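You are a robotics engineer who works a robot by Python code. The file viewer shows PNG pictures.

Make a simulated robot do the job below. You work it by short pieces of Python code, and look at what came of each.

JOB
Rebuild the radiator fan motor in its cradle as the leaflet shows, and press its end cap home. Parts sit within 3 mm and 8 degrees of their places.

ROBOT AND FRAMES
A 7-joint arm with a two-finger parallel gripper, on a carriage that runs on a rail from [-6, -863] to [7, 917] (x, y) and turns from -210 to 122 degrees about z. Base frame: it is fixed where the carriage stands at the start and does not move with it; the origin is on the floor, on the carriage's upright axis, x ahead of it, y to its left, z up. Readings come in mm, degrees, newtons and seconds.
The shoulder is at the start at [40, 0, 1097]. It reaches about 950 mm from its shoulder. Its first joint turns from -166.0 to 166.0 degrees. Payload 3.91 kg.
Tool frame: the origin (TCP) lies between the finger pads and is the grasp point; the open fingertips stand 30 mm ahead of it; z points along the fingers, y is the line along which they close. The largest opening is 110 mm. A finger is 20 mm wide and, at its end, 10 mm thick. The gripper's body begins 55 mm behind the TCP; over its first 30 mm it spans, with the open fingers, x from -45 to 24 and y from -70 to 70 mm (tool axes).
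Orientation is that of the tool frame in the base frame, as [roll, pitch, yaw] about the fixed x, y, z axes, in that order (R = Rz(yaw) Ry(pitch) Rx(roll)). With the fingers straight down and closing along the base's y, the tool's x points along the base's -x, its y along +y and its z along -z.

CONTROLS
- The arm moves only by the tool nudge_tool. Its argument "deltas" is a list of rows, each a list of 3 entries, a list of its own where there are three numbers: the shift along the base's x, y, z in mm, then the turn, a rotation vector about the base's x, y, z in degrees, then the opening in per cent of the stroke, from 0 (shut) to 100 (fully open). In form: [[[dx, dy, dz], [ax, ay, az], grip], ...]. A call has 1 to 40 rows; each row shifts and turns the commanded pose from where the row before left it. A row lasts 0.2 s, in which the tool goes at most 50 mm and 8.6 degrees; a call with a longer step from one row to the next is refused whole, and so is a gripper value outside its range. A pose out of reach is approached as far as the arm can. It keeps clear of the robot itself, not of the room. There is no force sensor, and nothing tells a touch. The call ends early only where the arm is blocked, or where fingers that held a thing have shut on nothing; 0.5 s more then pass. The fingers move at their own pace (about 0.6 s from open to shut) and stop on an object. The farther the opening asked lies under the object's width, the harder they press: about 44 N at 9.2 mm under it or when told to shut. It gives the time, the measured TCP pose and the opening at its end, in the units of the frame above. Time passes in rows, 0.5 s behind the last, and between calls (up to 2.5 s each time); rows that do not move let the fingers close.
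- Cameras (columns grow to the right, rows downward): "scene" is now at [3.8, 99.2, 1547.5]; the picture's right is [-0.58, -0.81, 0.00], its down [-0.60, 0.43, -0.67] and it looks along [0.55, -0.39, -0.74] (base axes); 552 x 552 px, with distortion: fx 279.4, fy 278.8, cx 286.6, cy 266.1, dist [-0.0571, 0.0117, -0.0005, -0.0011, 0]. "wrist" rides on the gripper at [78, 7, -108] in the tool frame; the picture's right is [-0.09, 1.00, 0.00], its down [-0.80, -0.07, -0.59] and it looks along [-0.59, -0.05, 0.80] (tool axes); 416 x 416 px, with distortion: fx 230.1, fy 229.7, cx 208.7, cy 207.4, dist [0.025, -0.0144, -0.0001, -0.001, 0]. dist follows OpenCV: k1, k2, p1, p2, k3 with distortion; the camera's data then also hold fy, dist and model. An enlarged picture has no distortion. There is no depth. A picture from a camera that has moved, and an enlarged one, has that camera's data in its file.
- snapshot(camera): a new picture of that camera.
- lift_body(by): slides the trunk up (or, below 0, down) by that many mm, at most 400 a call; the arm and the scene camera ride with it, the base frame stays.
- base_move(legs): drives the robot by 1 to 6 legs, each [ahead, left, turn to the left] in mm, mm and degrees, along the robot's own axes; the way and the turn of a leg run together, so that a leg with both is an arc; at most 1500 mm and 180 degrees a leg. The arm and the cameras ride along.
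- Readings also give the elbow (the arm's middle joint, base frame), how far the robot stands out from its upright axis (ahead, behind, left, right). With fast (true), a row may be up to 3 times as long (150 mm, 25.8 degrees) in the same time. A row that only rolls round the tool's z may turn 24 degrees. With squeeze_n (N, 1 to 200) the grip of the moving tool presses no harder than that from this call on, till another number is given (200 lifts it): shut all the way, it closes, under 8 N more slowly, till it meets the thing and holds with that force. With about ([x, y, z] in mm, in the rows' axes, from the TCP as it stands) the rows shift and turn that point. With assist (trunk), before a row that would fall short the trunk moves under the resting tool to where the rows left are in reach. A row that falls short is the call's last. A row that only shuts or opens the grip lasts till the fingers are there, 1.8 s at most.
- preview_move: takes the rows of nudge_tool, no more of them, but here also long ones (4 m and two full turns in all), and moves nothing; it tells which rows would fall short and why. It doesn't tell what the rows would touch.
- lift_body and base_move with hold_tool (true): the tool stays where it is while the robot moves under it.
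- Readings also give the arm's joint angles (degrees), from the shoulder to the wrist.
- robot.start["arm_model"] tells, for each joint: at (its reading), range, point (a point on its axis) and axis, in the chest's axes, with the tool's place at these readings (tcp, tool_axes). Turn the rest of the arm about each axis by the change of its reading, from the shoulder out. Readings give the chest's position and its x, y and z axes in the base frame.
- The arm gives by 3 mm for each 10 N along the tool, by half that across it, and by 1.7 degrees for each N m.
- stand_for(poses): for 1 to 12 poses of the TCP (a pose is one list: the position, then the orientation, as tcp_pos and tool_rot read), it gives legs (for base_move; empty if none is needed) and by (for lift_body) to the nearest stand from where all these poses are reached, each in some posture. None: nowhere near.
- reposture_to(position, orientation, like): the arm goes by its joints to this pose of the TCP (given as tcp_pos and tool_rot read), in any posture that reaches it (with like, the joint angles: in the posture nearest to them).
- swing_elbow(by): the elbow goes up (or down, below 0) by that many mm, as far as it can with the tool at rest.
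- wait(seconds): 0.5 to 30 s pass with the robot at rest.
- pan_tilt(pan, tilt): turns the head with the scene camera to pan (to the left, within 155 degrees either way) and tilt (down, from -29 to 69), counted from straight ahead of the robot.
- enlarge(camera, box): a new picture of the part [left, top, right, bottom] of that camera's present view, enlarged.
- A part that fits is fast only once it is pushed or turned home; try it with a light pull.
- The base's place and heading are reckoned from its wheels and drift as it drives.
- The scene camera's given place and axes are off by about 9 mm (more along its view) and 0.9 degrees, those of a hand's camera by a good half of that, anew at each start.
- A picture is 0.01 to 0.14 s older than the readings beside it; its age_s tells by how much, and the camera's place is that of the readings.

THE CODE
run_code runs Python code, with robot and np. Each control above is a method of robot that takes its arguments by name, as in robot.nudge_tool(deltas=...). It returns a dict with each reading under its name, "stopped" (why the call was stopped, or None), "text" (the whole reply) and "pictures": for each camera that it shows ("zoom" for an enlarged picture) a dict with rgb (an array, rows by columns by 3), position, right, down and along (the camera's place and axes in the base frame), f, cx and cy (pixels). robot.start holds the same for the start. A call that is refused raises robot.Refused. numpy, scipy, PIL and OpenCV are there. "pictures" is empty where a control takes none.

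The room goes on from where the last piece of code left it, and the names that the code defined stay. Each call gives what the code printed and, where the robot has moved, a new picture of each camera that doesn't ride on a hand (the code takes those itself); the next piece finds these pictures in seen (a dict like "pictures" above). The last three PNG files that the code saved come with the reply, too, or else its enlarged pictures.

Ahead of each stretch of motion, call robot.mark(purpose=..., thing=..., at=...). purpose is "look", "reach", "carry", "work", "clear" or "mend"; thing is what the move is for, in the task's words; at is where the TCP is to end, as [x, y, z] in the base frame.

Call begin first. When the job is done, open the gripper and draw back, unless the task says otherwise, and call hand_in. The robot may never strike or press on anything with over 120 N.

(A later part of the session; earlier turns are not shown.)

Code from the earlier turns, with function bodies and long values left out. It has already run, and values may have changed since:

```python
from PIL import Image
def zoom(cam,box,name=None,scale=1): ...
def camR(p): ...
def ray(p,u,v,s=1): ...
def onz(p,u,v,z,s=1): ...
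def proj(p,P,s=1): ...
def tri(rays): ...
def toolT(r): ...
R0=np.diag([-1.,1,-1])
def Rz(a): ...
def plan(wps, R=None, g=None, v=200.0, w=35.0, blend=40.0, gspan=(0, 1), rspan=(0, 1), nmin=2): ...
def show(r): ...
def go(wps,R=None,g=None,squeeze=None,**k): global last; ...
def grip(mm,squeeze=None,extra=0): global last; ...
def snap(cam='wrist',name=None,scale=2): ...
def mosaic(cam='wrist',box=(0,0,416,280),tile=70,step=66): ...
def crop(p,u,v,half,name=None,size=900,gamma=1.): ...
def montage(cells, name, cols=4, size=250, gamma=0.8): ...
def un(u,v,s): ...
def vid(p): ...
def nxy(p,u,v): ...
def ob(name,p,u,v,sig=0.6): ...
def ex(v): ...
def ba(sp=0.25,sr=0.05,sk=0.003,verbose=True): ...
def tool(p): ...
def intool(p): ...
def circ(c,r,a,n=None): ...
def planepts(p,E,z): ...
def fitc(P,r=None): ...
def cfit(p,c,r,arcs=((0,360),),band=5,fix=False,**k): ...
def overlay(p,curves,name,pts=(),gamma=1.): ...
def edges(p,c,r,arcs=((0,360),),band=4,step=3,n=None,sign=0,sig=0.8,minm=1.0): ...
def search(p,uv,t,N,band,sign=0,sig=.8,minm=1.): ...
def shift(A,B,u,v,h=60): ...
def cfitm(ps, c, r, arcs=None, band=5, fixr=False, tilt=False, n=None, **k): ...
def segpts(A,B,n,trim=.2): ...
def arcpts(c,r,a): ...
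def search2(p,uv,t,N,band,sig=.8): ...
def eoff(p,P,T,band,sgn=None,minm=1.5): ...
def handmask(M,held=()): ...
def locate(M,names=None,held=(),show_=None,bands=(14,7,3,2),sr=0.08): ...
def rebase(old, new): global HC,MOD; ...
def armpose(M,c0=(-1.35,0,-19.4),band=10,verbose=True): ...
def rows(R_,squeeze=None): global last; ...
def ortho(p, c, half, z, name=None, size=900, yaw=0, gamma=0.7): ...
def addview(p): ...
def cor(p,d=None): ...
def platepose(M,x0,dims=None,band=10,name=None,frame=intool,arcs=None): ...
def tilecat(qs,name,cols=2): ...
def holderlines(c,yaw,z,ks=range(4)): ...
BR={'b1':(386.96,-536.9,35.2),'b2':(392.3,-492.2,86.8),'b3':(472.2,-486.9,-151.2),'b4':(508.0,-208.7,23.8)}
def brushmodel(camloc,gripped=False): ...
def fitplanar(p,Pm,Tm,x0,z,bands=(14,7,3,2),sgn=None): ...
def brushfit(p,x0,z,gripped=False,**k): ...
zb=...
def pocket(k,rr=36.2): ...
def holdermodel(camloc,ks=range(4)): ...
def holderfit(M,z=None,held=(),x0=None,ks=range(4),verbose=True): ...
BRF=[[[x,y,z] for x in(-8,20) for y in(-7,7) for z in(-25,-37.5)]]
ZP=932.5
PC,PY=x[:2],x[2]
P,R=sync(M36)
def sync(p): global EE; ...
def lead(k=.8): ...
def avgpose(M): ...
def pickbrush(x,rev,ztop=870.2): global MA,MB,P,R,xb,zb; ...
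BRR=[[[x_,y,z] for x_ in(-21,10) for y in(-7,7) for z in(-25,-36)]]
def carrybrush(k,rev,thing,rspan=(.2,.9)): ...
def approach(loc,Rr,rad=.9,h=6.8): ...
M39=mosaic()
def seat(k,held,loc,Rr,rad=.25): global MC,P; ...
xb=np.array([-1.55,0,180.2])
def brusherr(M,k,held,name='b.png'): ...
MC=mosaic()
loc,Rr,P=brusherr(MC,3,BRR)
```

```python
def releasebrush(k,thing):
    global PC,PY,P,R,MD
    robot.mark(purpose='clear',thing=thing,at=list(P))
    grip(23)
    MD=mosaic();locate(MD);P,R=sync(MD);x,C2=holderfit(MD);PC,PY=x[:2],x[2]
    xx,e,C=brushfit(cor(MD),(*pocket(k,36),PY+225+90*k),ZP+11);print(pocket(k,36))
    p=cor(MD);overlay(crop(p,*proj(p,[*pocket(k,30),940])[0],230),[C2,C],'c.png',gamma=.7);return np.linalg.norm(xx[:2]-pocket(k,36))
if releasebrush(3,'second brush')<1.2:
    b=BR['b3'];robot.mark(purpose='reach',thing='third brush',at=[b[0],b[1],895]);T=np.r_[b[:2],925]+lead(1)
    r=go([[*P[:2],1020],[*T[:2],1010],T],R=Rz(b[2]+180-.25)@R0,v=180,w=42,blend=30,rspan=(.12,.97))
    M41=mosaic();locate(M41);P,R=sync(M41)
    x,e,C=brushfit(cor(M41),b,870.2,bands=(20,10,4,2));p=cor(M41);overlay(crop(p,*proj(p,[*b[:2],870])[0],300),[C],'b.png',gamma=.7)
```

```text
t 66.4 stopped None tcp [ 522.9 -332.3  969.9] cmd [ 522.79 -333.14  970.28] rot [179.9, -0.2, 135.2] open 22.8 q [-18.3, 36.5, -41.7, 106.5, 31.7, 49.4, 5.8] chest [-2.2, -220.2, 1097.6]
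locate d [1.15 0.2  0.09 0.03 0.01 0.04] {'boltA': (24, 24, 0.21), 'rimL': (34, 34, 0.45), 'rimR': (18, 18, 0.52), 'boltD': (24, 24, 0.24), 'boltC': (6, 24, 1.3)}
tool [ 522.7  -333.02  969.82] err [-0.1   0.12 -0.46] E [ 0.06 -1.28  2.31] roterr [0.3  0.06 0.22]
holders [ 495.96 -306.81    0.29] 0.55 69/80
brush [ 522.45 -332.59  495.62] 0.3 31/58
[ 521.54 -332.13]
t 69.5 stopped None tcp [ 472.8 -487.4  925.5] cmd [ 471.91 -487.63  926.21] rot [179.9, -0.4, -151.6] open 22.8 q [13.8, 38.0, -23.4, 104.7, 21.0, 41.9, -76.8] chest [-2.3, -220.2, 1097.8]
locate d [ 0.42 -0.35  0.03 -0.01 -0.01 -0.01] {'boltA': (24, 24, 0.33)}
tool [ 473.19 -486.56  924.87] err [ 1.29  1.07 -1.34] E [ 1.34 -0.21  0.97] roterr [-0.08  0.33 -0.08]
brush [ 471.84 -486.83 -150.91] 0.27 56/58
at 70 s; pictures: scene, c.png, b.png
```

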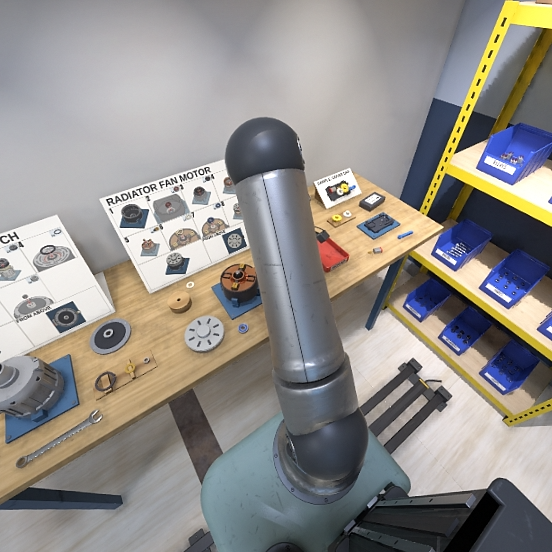

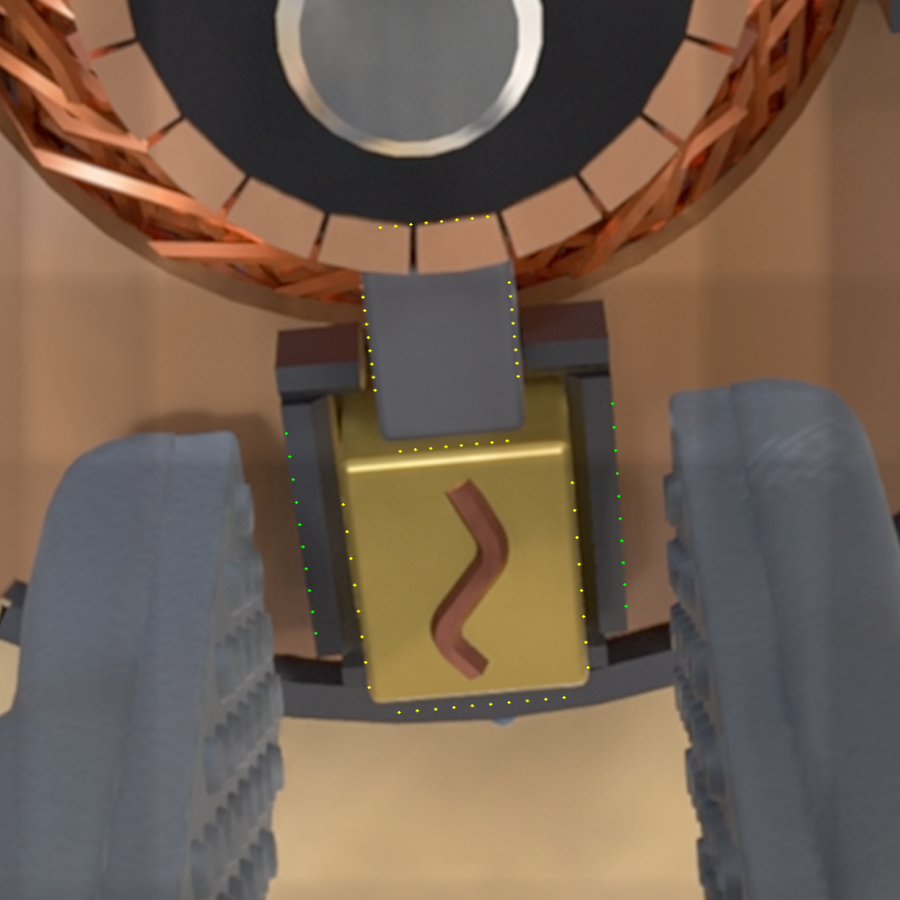

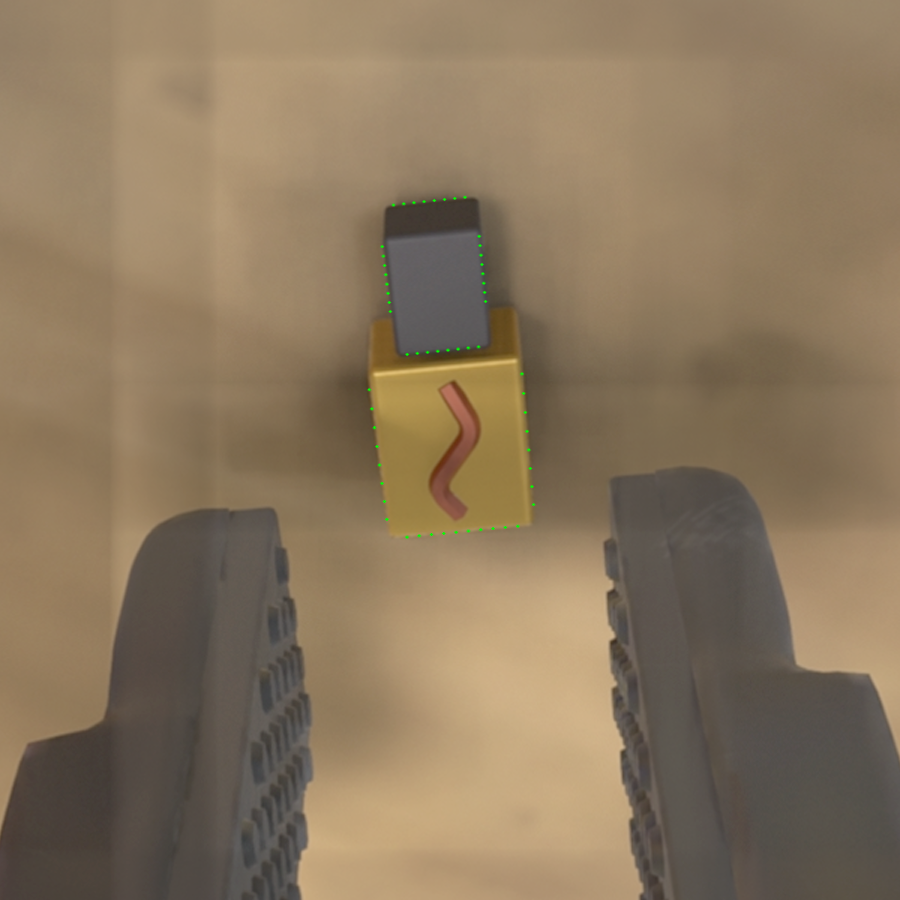

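```python
EM=np.array([.35,-.9,1.3])
if pickbrush(x,1):
    carrybrush(0,1,'third brush')
    MC=mosaic();loc,Rr,P=brusherr(MC,0,BRR)
    Image.fromarray(MC['rgb']).resize((1238,836),Image.LANCZOS).save('c.png');M42=MC
    print(cfit(cor(MC),[496.85,-306.55,943.9],14.265,band=10,sign=1))
```

```text
t 70.7 stopped None tcp [ 472.7 -487.   894.7] cmd [ 472.64 -486.29  894.73] rot [179.9, -0.4, -151.7] open 22.8 q [14.3, 41.3, -22.7, 105.1, 23.6, 38.6, -78.8] chest [-2.2, -220.1, 1097.7]
tool [ 472.25 -486.42  894.47] err [-0.39 -0.13 -0.26] E [ 0.96 -0.35  0.71] roterr [-0.09  0.32 -0.08]
brush [  0.01  -0.63 179.8 ] 0.49 43/58
zb -24.272995559234005
t 71.7 stopped None tcp [ 472.6 -487.1  894.7] cmd [ 472.25 -486.42  894.47] rot [179.9, -0.4, -151.7] open 12.1 q [14.3, 41.3, -22.7, 105.1, 23.6, 38.6, -78.8] chest [-2.2, -220.2, 1097.7]
tool [ 472.15 -486.53  894.47] err [-0.09 -0.11  0.  ] E [ 0.86 -0.46  0.71] roterr [-0.09  0.32 -0.09]
brush [  0.07   0.17 179.82] 0.37 34/42
t 74.9 stopped None tcp [ 519.5 -281.1  981.9] cmd [ 522.43 -280.38  980.68] rot [-179.9, -0.1, -135.1] open 12.1 q [-8.7, 28.5, -19.9, 108.7, 13.0, 45.0, -62.9] chest [-2.2, -220.2, 1097.4]
locate d [-0.11 -1.2   0.59 -0.07  0.02 -0.  ] {'boltB': (24, 24, 0.5), 'rimL': (20, 20, 0.49), 'rimR': (26, 28, 0.41), 'boltC': (24, 24, 0.45)}
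tool [ 519.7  -280.8   980.77] err [-2.74 -0.41  0.08] E [-1.88 -0.87  0.79] roterr [-0.23  0.02 -0.2 ]
holders [ 495.92 -306.81    0.31] 0.53 61/62
slip px [ 0.07 -0.09  0.98]
brush off pocket: radial, tangential, height [-0.82  1.31 12.99]
(array([ 496.88, -306.62,  943.9 ]), 14.254, 0.033, 120)
at 75 s; pictures: scene, a.png, b.png, c.png
```

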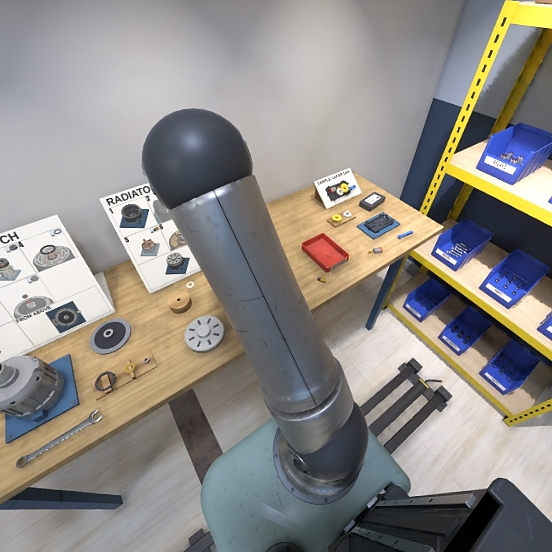

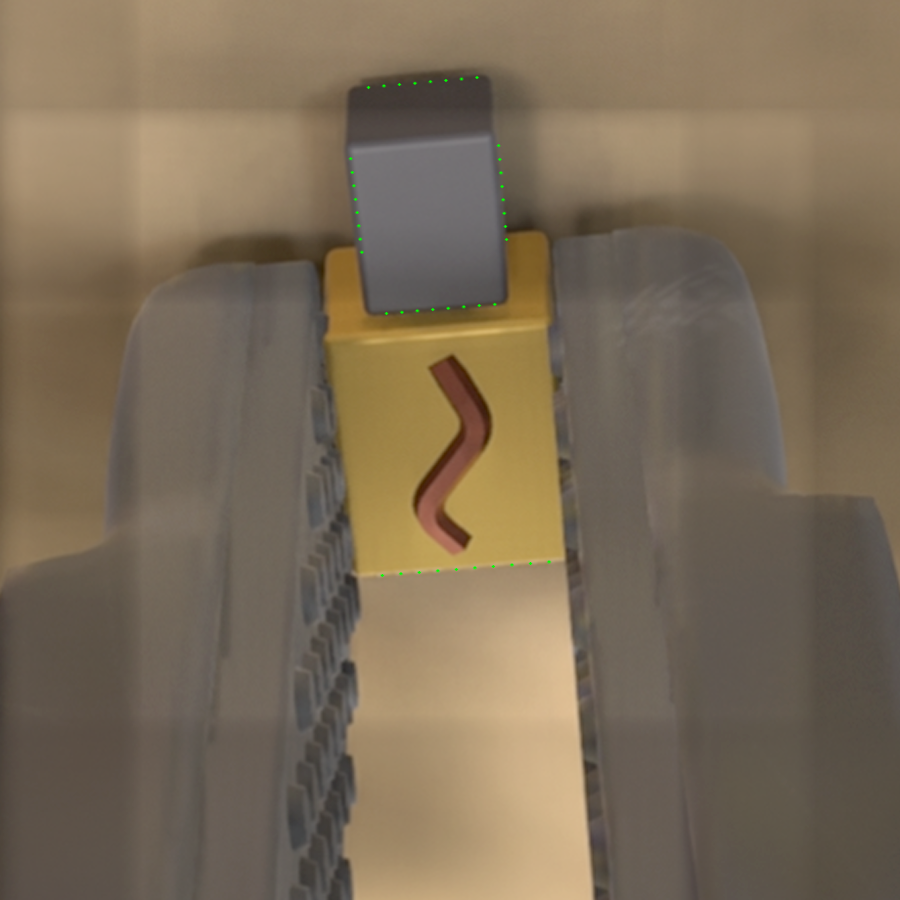

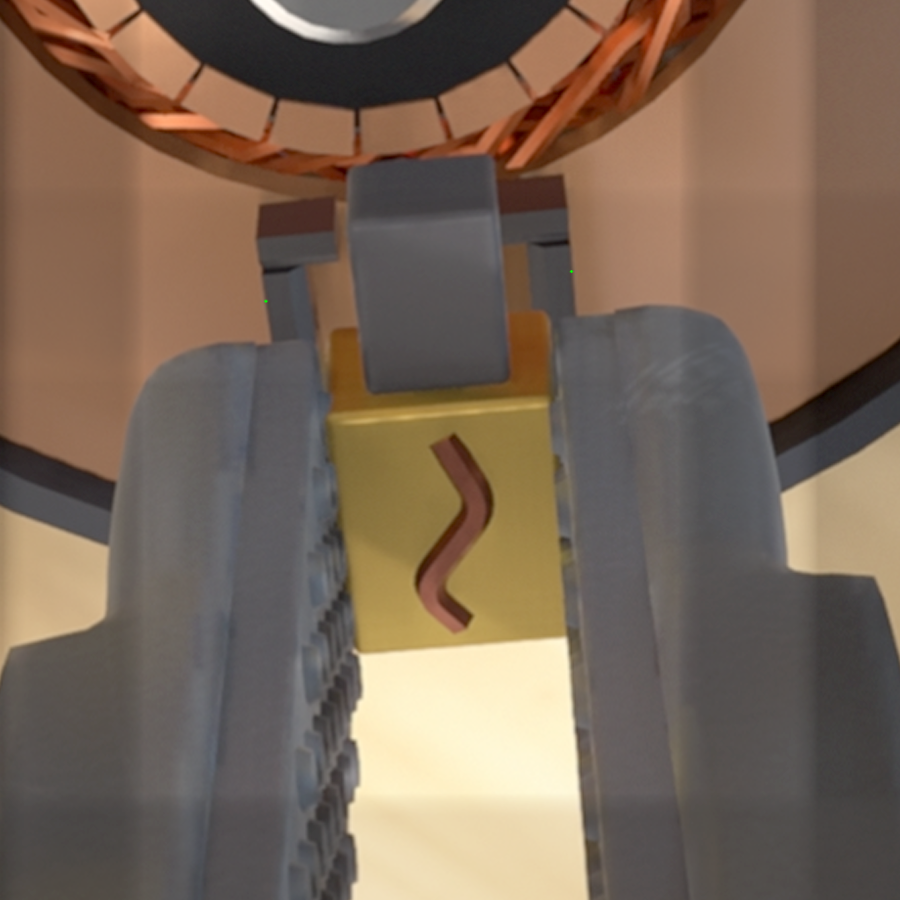

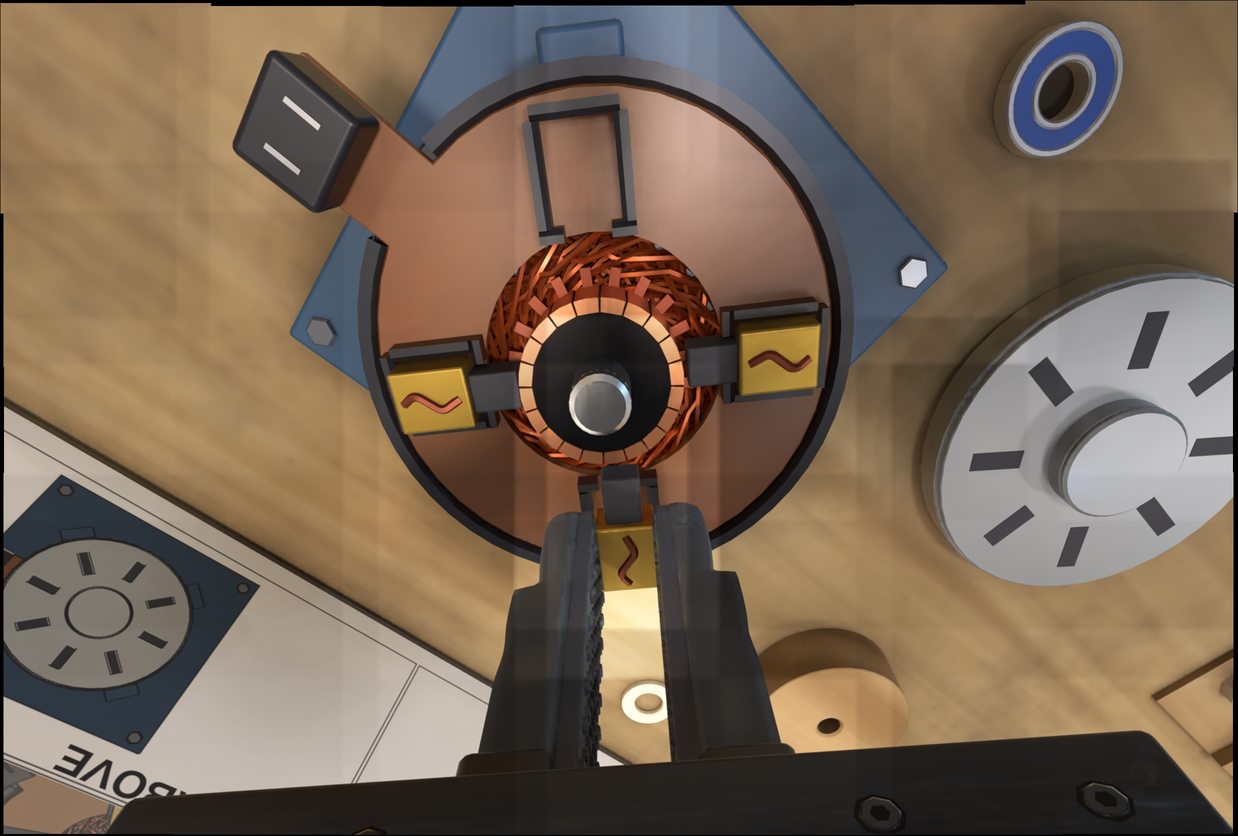

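```python
def approach(loc,Rr,rad=.9,h=6.8):
    dl=Rr@np.r_[rad-loc[0],-loc[1],h-loc[2]]+lead(.4)
    return rows([(dl*[1,1,.3],0),(dl*[0,0,.7],0)])
def seat(k,held,loc,Rr,rad=.25):
    global MC,P
    for it in range(2):
        if abs(loc[0]-rad)<.95 and abs(loc[1])<1. and loc[2]<7.6: break
        rows([(Rr@np.r_[.85*(rad-loc[0]),-.85*loc[1],min(0,5.8-loc[2])],0)])
        MC=mosaic();loc,Rr,P=brusherr(MC,k,held,'a.png')
    if abs(loc[0]-rad)<1. and abs(loc[1])<1.05:
        dl=Rr@np.r_[rad-loc[0],-loc[1],0]*.75
        rows([(dl+[0,0,-1.3],0),([0,0,.8-loc[2]+1.3],0)])
        MC=mosaic();loc,Rr,P=brusherr(MC,k,held,'b.png')
    return loc,Rr
approach(loc,Rr,1.2)
MC=mosaic();loc,Rr,P=brusherr(MC,0,BRR,'c.png')
u,v=np.round(proj(intool(MC),[xb[0],0,zb])[0]).astype(int)
if np.abs(shift(MB,MC,u,v,h=42)[:2]).max()<1.2: loc,Rr=seat(0,BRR,loc,Rr,.6)
```

```text
t 75.6 stopped None tcp [ 522.5 -281.7  975.1] cmd [ 521.16 -280.27  974.37] rot [-179.9, -0.1, -135.1] open 12.1 q [-8.4, 29.3, -19.7, 108.3, 13.3, 44.5, -63.1] chest [-2.2, -220.2, 1097.4]
locate d [-0.12 -0.78  0.63 -0.12  0.08 -0.05] {'boltB': (24, 24, 0.53), 'rimL': (19, 19, 0.58), 'rimR': (28, 28, 0.51), 'boltC': (24, 24, 0.67)}
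tool [ 522.34 -280.97  975.54] err [ 1.19 -0.7   1.17] E [-0.69 -1.57  1.96] roterr [-0.18 -0.06 -0.2 ]
holders [ 495.79 -306.76    0.32] 0.58 60/60
slip px [ 0.06 -0.14  0.97]
brush off pocket: radial, tangential, height [ 1.03 -0.85  7.77]
t 76.3 stopped None tcp [ 521.  -280.6  971.8] cmd [ 521.58 -280.72  973.57] rot [-179.9, -0.2, -135.1] open 12.1 q [-9.4, 29.8, -20.9, 108.6, 14.4, 44.1, -64.0] chest [-1.1, -219.9, 1098.8]
locate d [ 0.96 -0.84  2.61 -0.1   0.   -0.02] {'boltB': (24, 24, 0.51), 'rimL': (18, 18, 0.71), 'rimR': (28, 28, 0.54), 'boltC': (24, 24, 0.48)}
tool [ 522.34 -280.77  972.76] err [ 0.76 -0.04 -0.81] E [ 0.07 -1.61  1.15] roterr [-0.21 -0.03 -0.17]
holders [ 495.81 -306.77    0.3 ] 0.58 60/60
slip px [ 0.05 -0.13  0.97]
brush off pocket: radial, tangential, height [ 1.13 -0.67  4.99]
t 77.0 stopped None tcp [ 523.4 -281.4  969.3] cmd [ 521.7  -280.7   968.57] rot [-179.9, -0.1, -135.1] open 12.1 q [-9.1, 30.2, -20.7, 108.6, 14.6, 43.8, -64.3] chest [-0.9, -219.8, 1098.7]
locate d [-0.14 -0.02  0.15 -0.    0.03 -0.01] {'boltB': (24, 24, 0.56), 'rimL': (23, 23, 0.46), 'rimR': (27, 28, 0.42), 'boltC': (24, 24, 0.6)}
tool [ 521.71 -281.7   968.8 ] err [ 0.01 -1.    0.23] E [ 0.08 -2.61  1.38] roterr [-0.21  0.06 -0.22]
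holders [ 496.09 -306.74    0.03] 0.51 55/60
slip px [ 0.06 -0.11  0.97]
brush off pocket: radial, tangential, height [-0.21 -0.49  1.03]
at 77 s; pictures: scene, c.png, a.png, b.png
```

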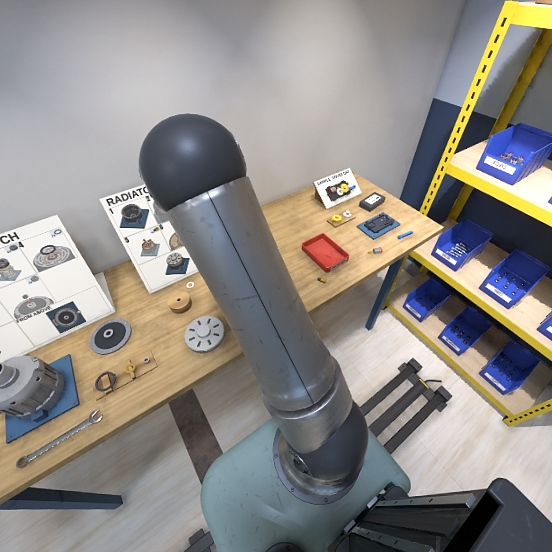

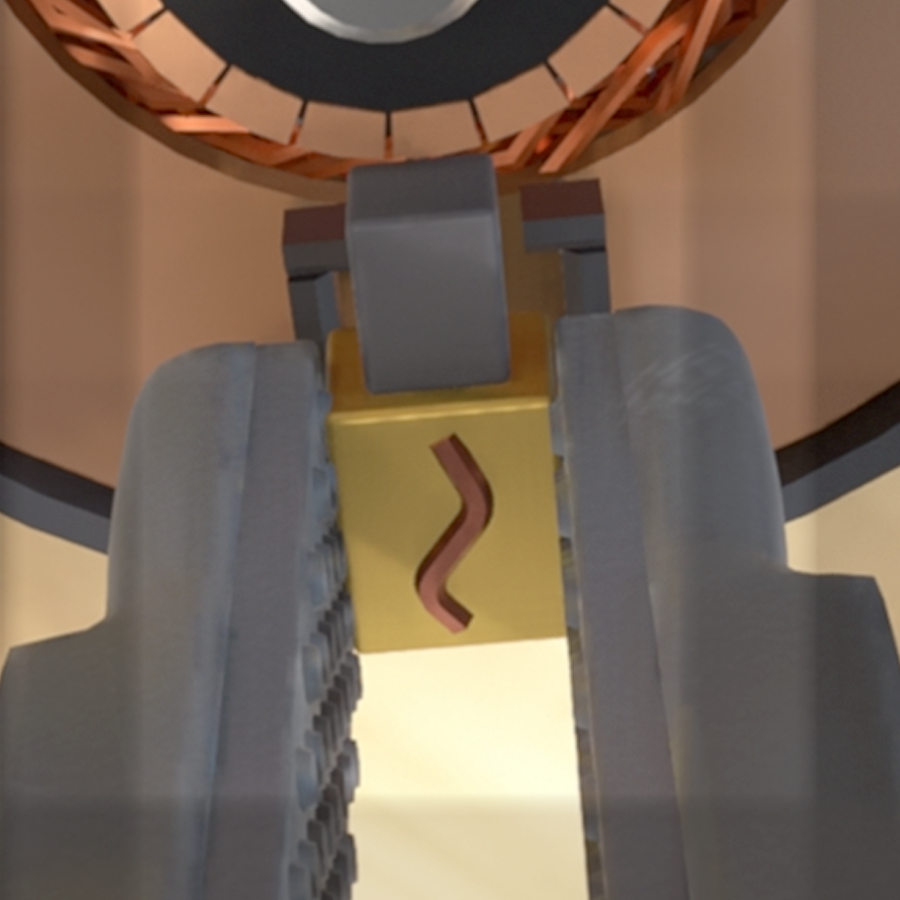

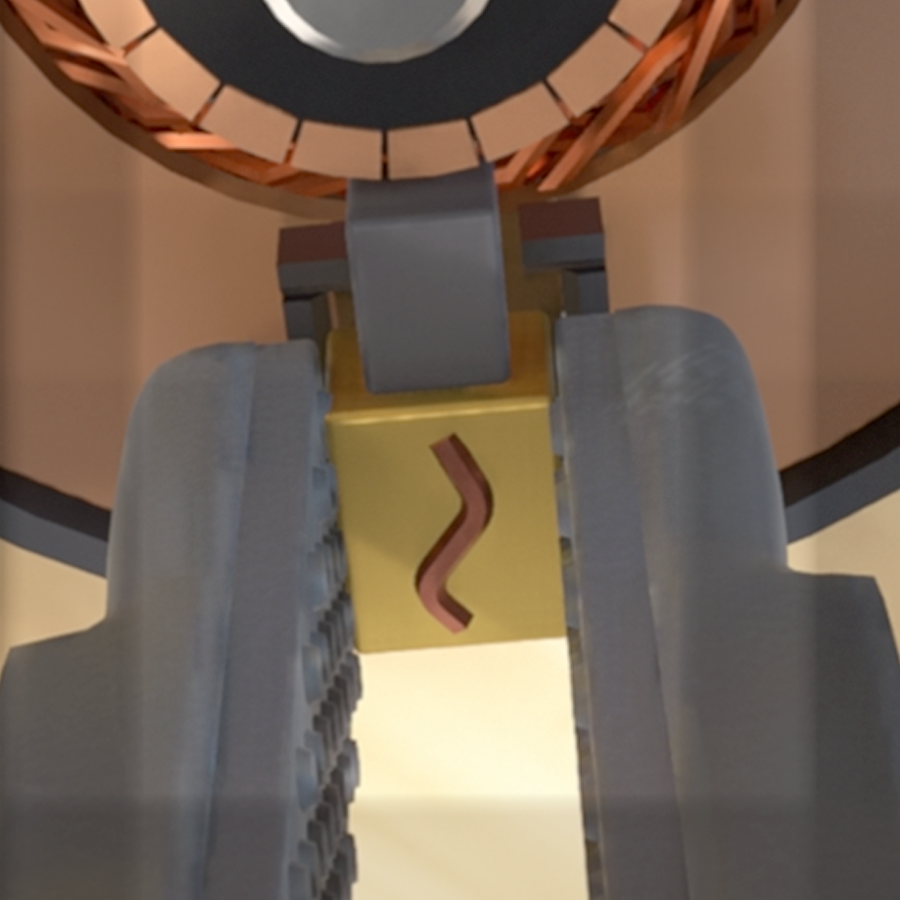

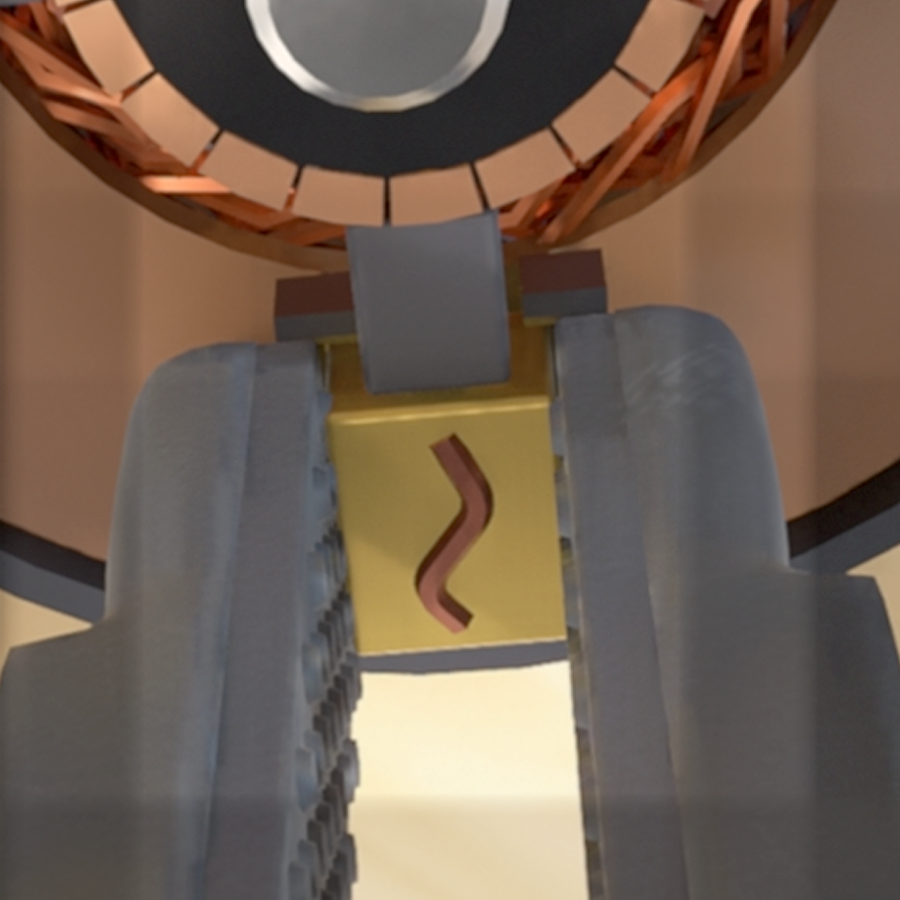

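```python
if releasebrush(0,'third brush')<1.5:
    b=BR['b1'];robot.mark(purpose='reach',thing='fourth brush',at=[b[0],b[1],895]);T=np.r_[b[:2],927]+lead(1)
    r=go([[*P[:2],1022],[*T[:2],1012],T],R=Rz(b[2]+.1)@R0,v=190,w=42,blend=30,rspan=(.12,.9))
    M44=mosaic();avgpose(M44);P,R=sync(M44)
    x,e,C=brushfit(cor(M44),b,870.2,bands=(20,10,4,2));p=cor(M44);overlay(crop(p,*proj(p,[*b[:2],870])[0],400),[C],'b.png',gamma=.7)
    Sg=zoom('scene',[205,250,275,320],'a.png',1.7)
```

```text
t 77.6 stopped None tcp [ 523.3 -281.4  969.4] cmd [ 521.71 -281.7   968.8 ] rot [-180.0, -0.2, -134.8] open 22.9 q [-9.0, 30.2, -20.6, 108.6, 14.6, 43.7, -64.6] chest [-1.0, -219.8, 1098.8]
locate d [ 0.51 -0.64 -0.15 -0.03  0.02  0.06] {'boltB': (24, 24, 0.62), 'rimL': (23, 23, 0.44), 'rimR': (27, 28, 0.43), 'boltD': (4, 24, 0.77), 'boltC': (24, 24, 0.6)}
tool [ 522.15 -281.98  968.34] err [ 0.44 -0.28 -0.47] E [ 0.52 -2.89  0.91] roterr [-0.21  0.03  0.2 ]
holders [ 496.53 -306.97   -0.34] 0.42 61/70
brush [ 523.12 -281.01  224.97] 0.23 38/58
[ 522.14 -281.66]
t 81.1 stopped None tcp [ 385.6 -536.9  928.1] cmd [ 387.13 -538.89  926.61] rot [180.0, 0.0, -144.7] open 22.9 q [22.3, 33.6, -25.1, 113.0, 22.3, 38.1, -96.6] chest [-1.1, -219.8, 1098.6]
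tool [ 385.4  -536.86  928.01] err [-1.73  2.03  1.39] E [-1.21 -0.86  2.31] roterr [-0.01 -0.01  0.03]
brush [ 386.45 -536.98   35.74] 0.5 50/56
at 81 s; pictures: scene, c.png, b.png, a.png
```

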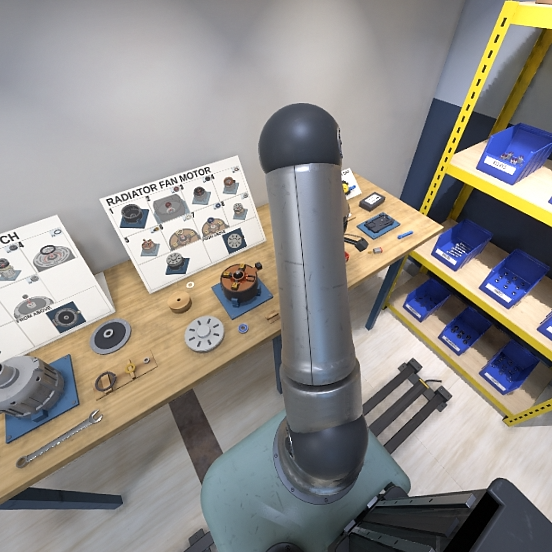

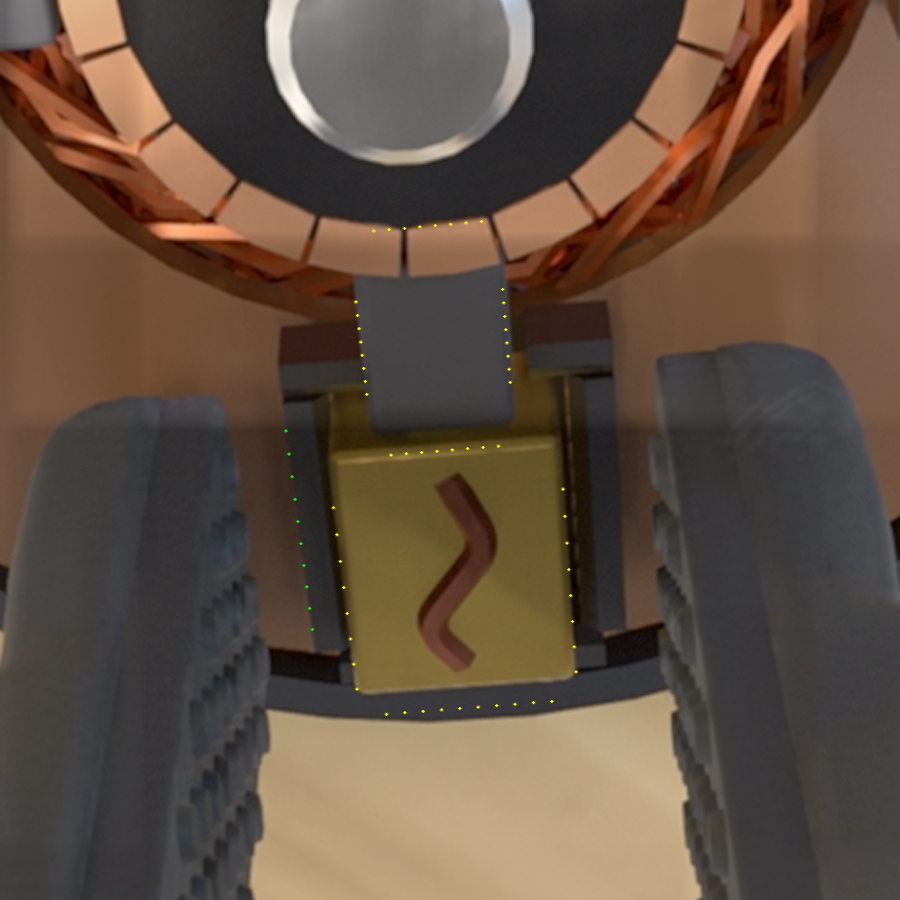

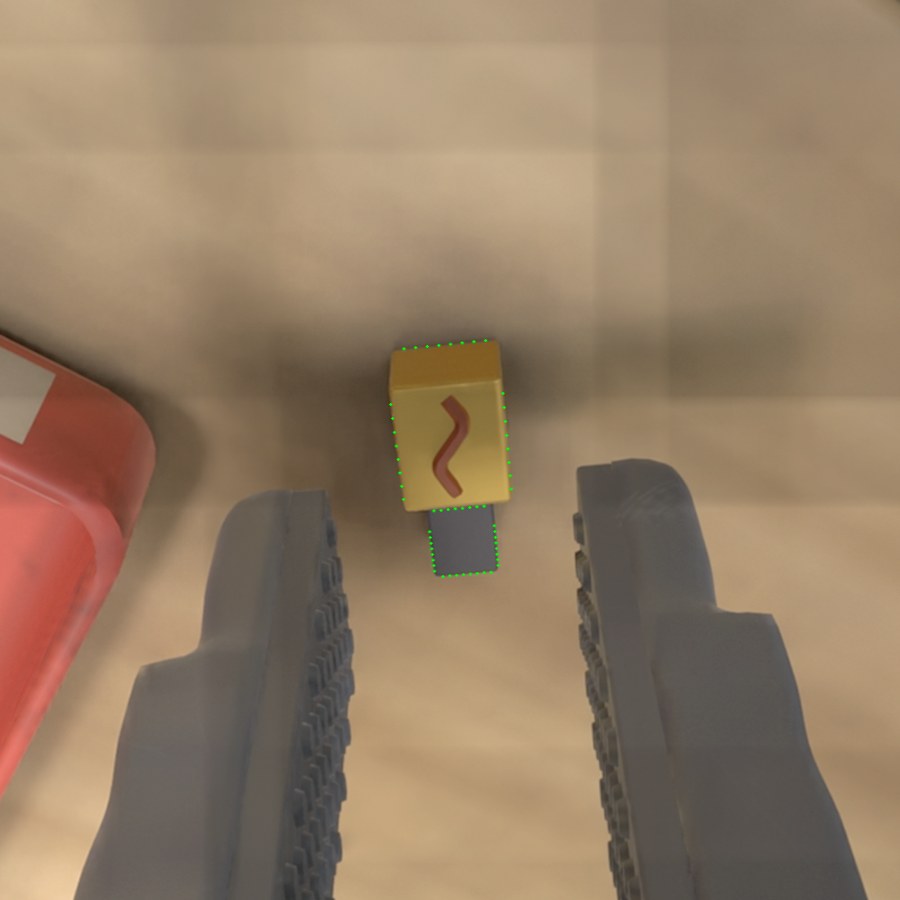

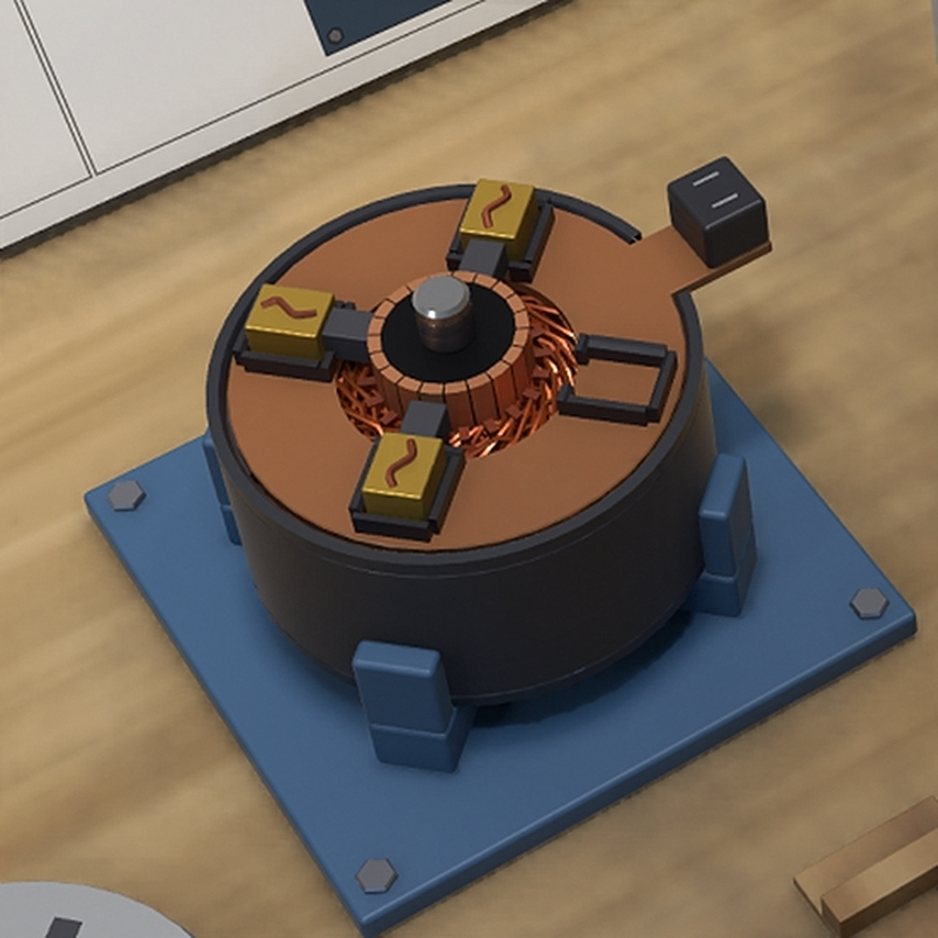

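```python
EM=np.array([.1,-1.2,1.3])
if pickbrush(x,0):
    carrybrush(2,0,'fourth brush')
    MC=mosaic();loc,Rr,P=brusherr(MC,2,BRF)
    Image.fromarray(MC['rgb']).resize((1238,836),Image.LANCZOS).save('c.png');M45=MC
```

```text
t 82.3 stopped None tcp [ 386.2 -535.8  896.1] cmd [ 385.4 -536.7  895.8] rot [180.0, 0.0, -144.7] open 22.9 q [24.2, 37.2, -22.5, 113.1, 24.3, 34.2, -98.1] chest [-1.1, -219.7, 1098.6]
tool [ 386.22 -536.11  895.51] err [ 0.81  0.6  -0.29] E [-0.39 -0.26  2.02] roterr [-0.07  0.02  0.05]
brush [-0.65 -0.    0.36] 0.47 47/56
zb -25.314256364433163
t 83.5 stopped None tcp [ 386.2 -535.9  896.1] cmd [ 386.22 -536.11  895.51] rot [-179.9, 0.0, -144.7] open 12.1 q [24.2, 37.2, -22.5, 113.1, 24.3, 34.2, -98.1] chest [-1.0, -219.8, 1098.6]
tool [ 386.22 -536.21  895.52] err [ 0.01 -0.1   0.  ] E [-0.39 -0.37  2.02] roterr [-0.07  0.01  0.05]
brush [-0.98  0.32 -0.77] 0.47 34/40
t 86.7 stopped None tcp [ 472.2 -331.1  981.5] cmd [ 470.8  -331.53  983.04] rot [179.9, -0.2, -135.5] open 12.1 q [-3.4, 24.4, -21.4, 115.9, 12.8, 42.1, -70.2] chest [-1.3, -219.8, 1096.8]
locate d [ 0.72 -0.68 -1.33 -0.1   0.02 -0.03] {'boltA': (24, 24, 0.26), 'boltB': (24, 24, 0.41), 'rimL': (7, 11, 0.45), 'rimR': (28, 28, 0.36), 'boltD': (6, 19, 0.96), 'boltC': (18, 24, 0.43)}
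tool [ 472.58 -331.58  980.54] err [ 1.79 -0.04 -2.5 ] E [ 1.4  -0.41 -0.48] roterr [-0.13  0.22  0.05]
holders [ 496.62 -306.91   -0.32] 0.23 34/37
slip px [0.02 0.07 0.98]
brush off pocket: radial, tangential, height [-0.44  0.6  11.72]
at 87 s; pictures: scene, a.png, b.png, c.png
```

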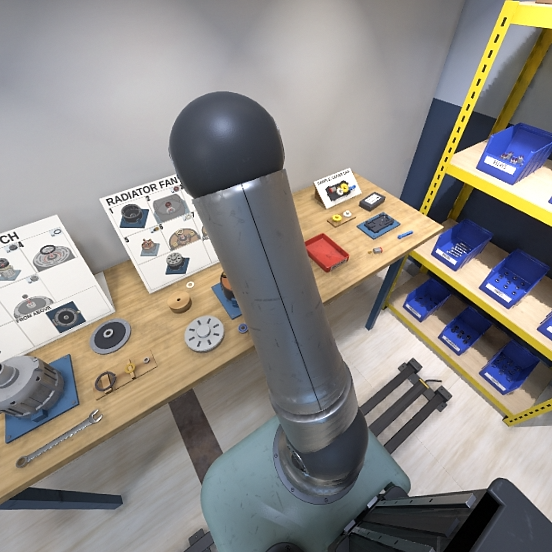

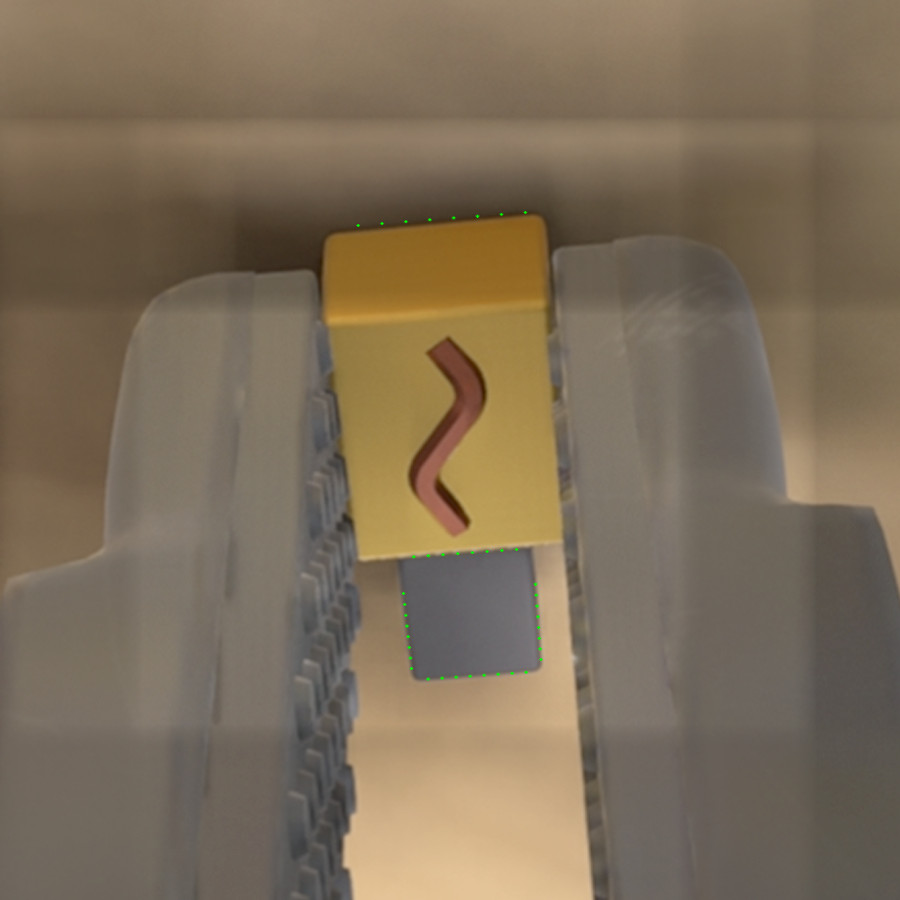

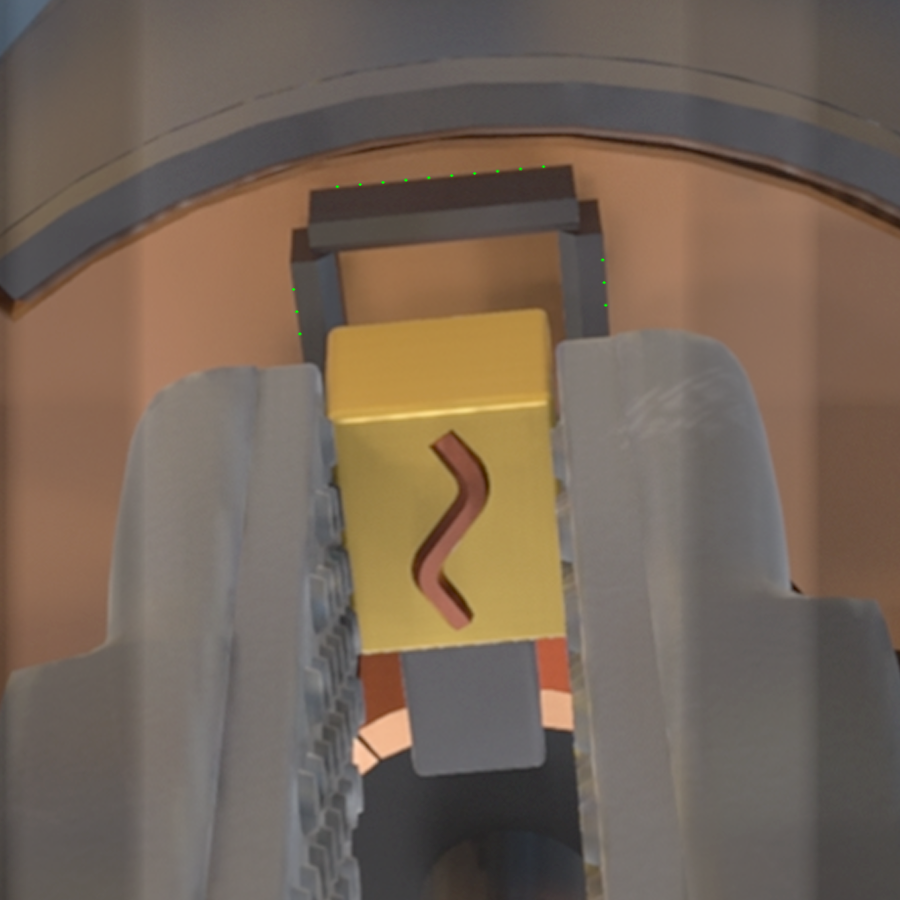

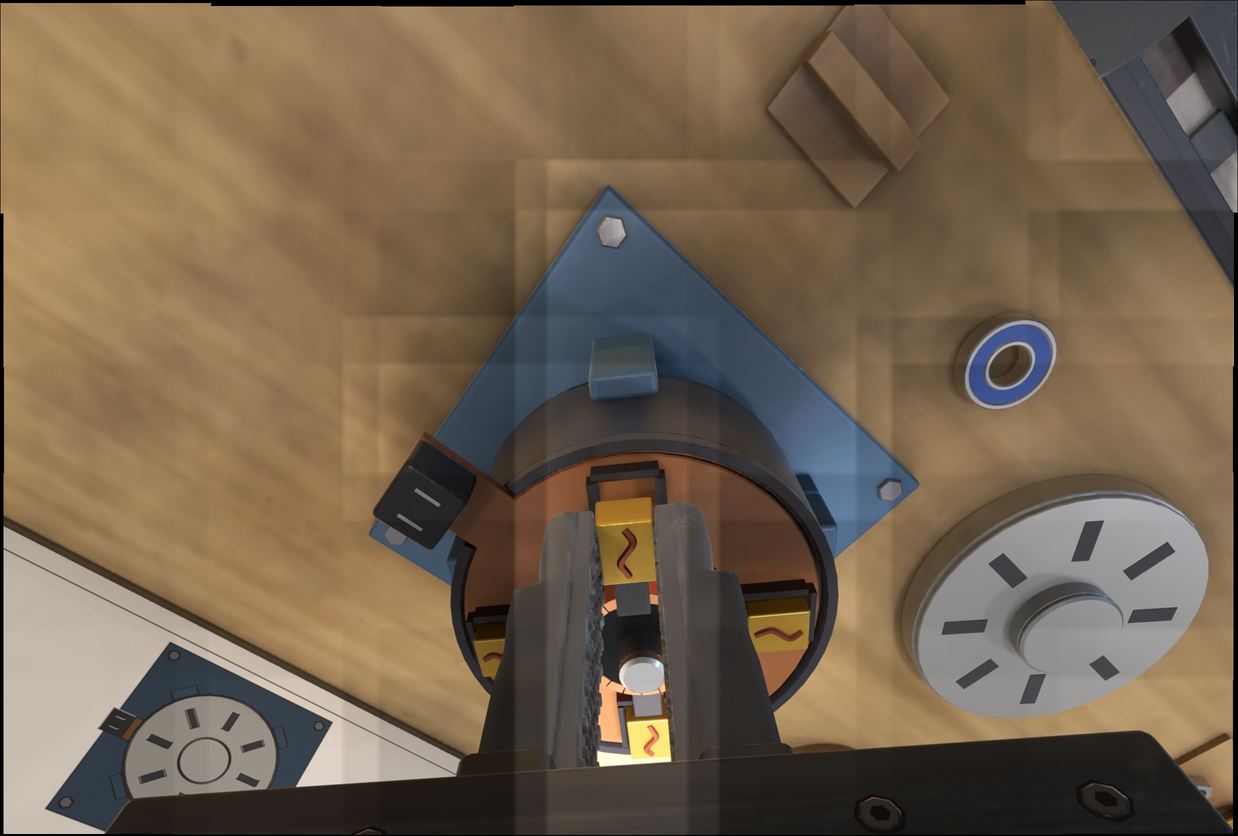

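```python
xb[0]=-.8
approach(loc,Rr,.4,6.6)
MC=mosaic();loc,Rr,P=brusherr(MC,2,BRF,'c.png')
u,v=np.round(proj(intool(MC),[xb[0],0,zb])[0]).astype(int)
if np.abs(shift(MB,MC,u,v,h=42)[:2]).max()<1.2: loc,Rr=seat(2,BRF,loc,Rr,.1)
```

```text
t 87.6 stopped None tcp [ 471.4 -330.6  976.2] cmd [ 472.09 -331.42  974.7 ] rot [180.0, -0.2, -135.5] open 12.1 q [-3.3, 24.7, -21.2, 116.3, 13.1, 41.3, -70.4] chest [-1.4, -219.8, 1096.8]
locate d [ 0.19 -0.39  0.29 -0.1   0.07  0.02] {'boltA': (24, 24, 0.3), 'boltB': (24, 24, 0.28), 'rimL': (7, 7, 0.37), 'rimR': (27, 28, 0.42), 'boltD': (3, 22, 1.1), 'boltC': (12, 24, 0.74)}
tool [ 471.46 -331.21  975.65] err [-0.63  0.21  0.95] E [ 0.77 -0.19  0.47] roterr [-0.14  0.11  0.16]
holders [ 496.6  -306.95   -0.26] 0.17 28/31
slip px [0.01 0.08 0.99]
brush off pocket: radial, tangential, height [-0.16 -0.46  6.84]
t 88.3 stopped None tcp [ 470.7 -331.5  970.6] cmd [ 471.56 -331.59  969.62] rot [180.0, -0.2, -135.5] open 12.1 q [-4.3, 25.6, -22.6, 116.4, 14.6, 40.7, -71.8] chest [-1.3, -219.9, 1097.0]
locate d [-1.35 -0.38  1.27 -0.09  0.06 -0.01] {'boltA': (24, 24, 0.25), 'boltB': (24, 24, 0.24), 'rimL': (7, 7, 0.36), 'rimR': (28, 28, 0.32), 'boltD': (3, 18, 0.93), 'boltC': (11, 24, 1.12)}
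tool [ 471.02 -331.6   970.48] err [-0.54 -0.01  0.86] E [ 0.23 -0.21  1.33] roterr [-0.17  0.15  0.19]
holders [ 496.62 -307.02   -0.17] 0.14 24/25
slip px [0.09 0.12 0.98]
brush off pocket: radial, tangential, height [ 0.42 -0.6   1.66]
at 88 s; pictures: scene, c.png, b.png
```

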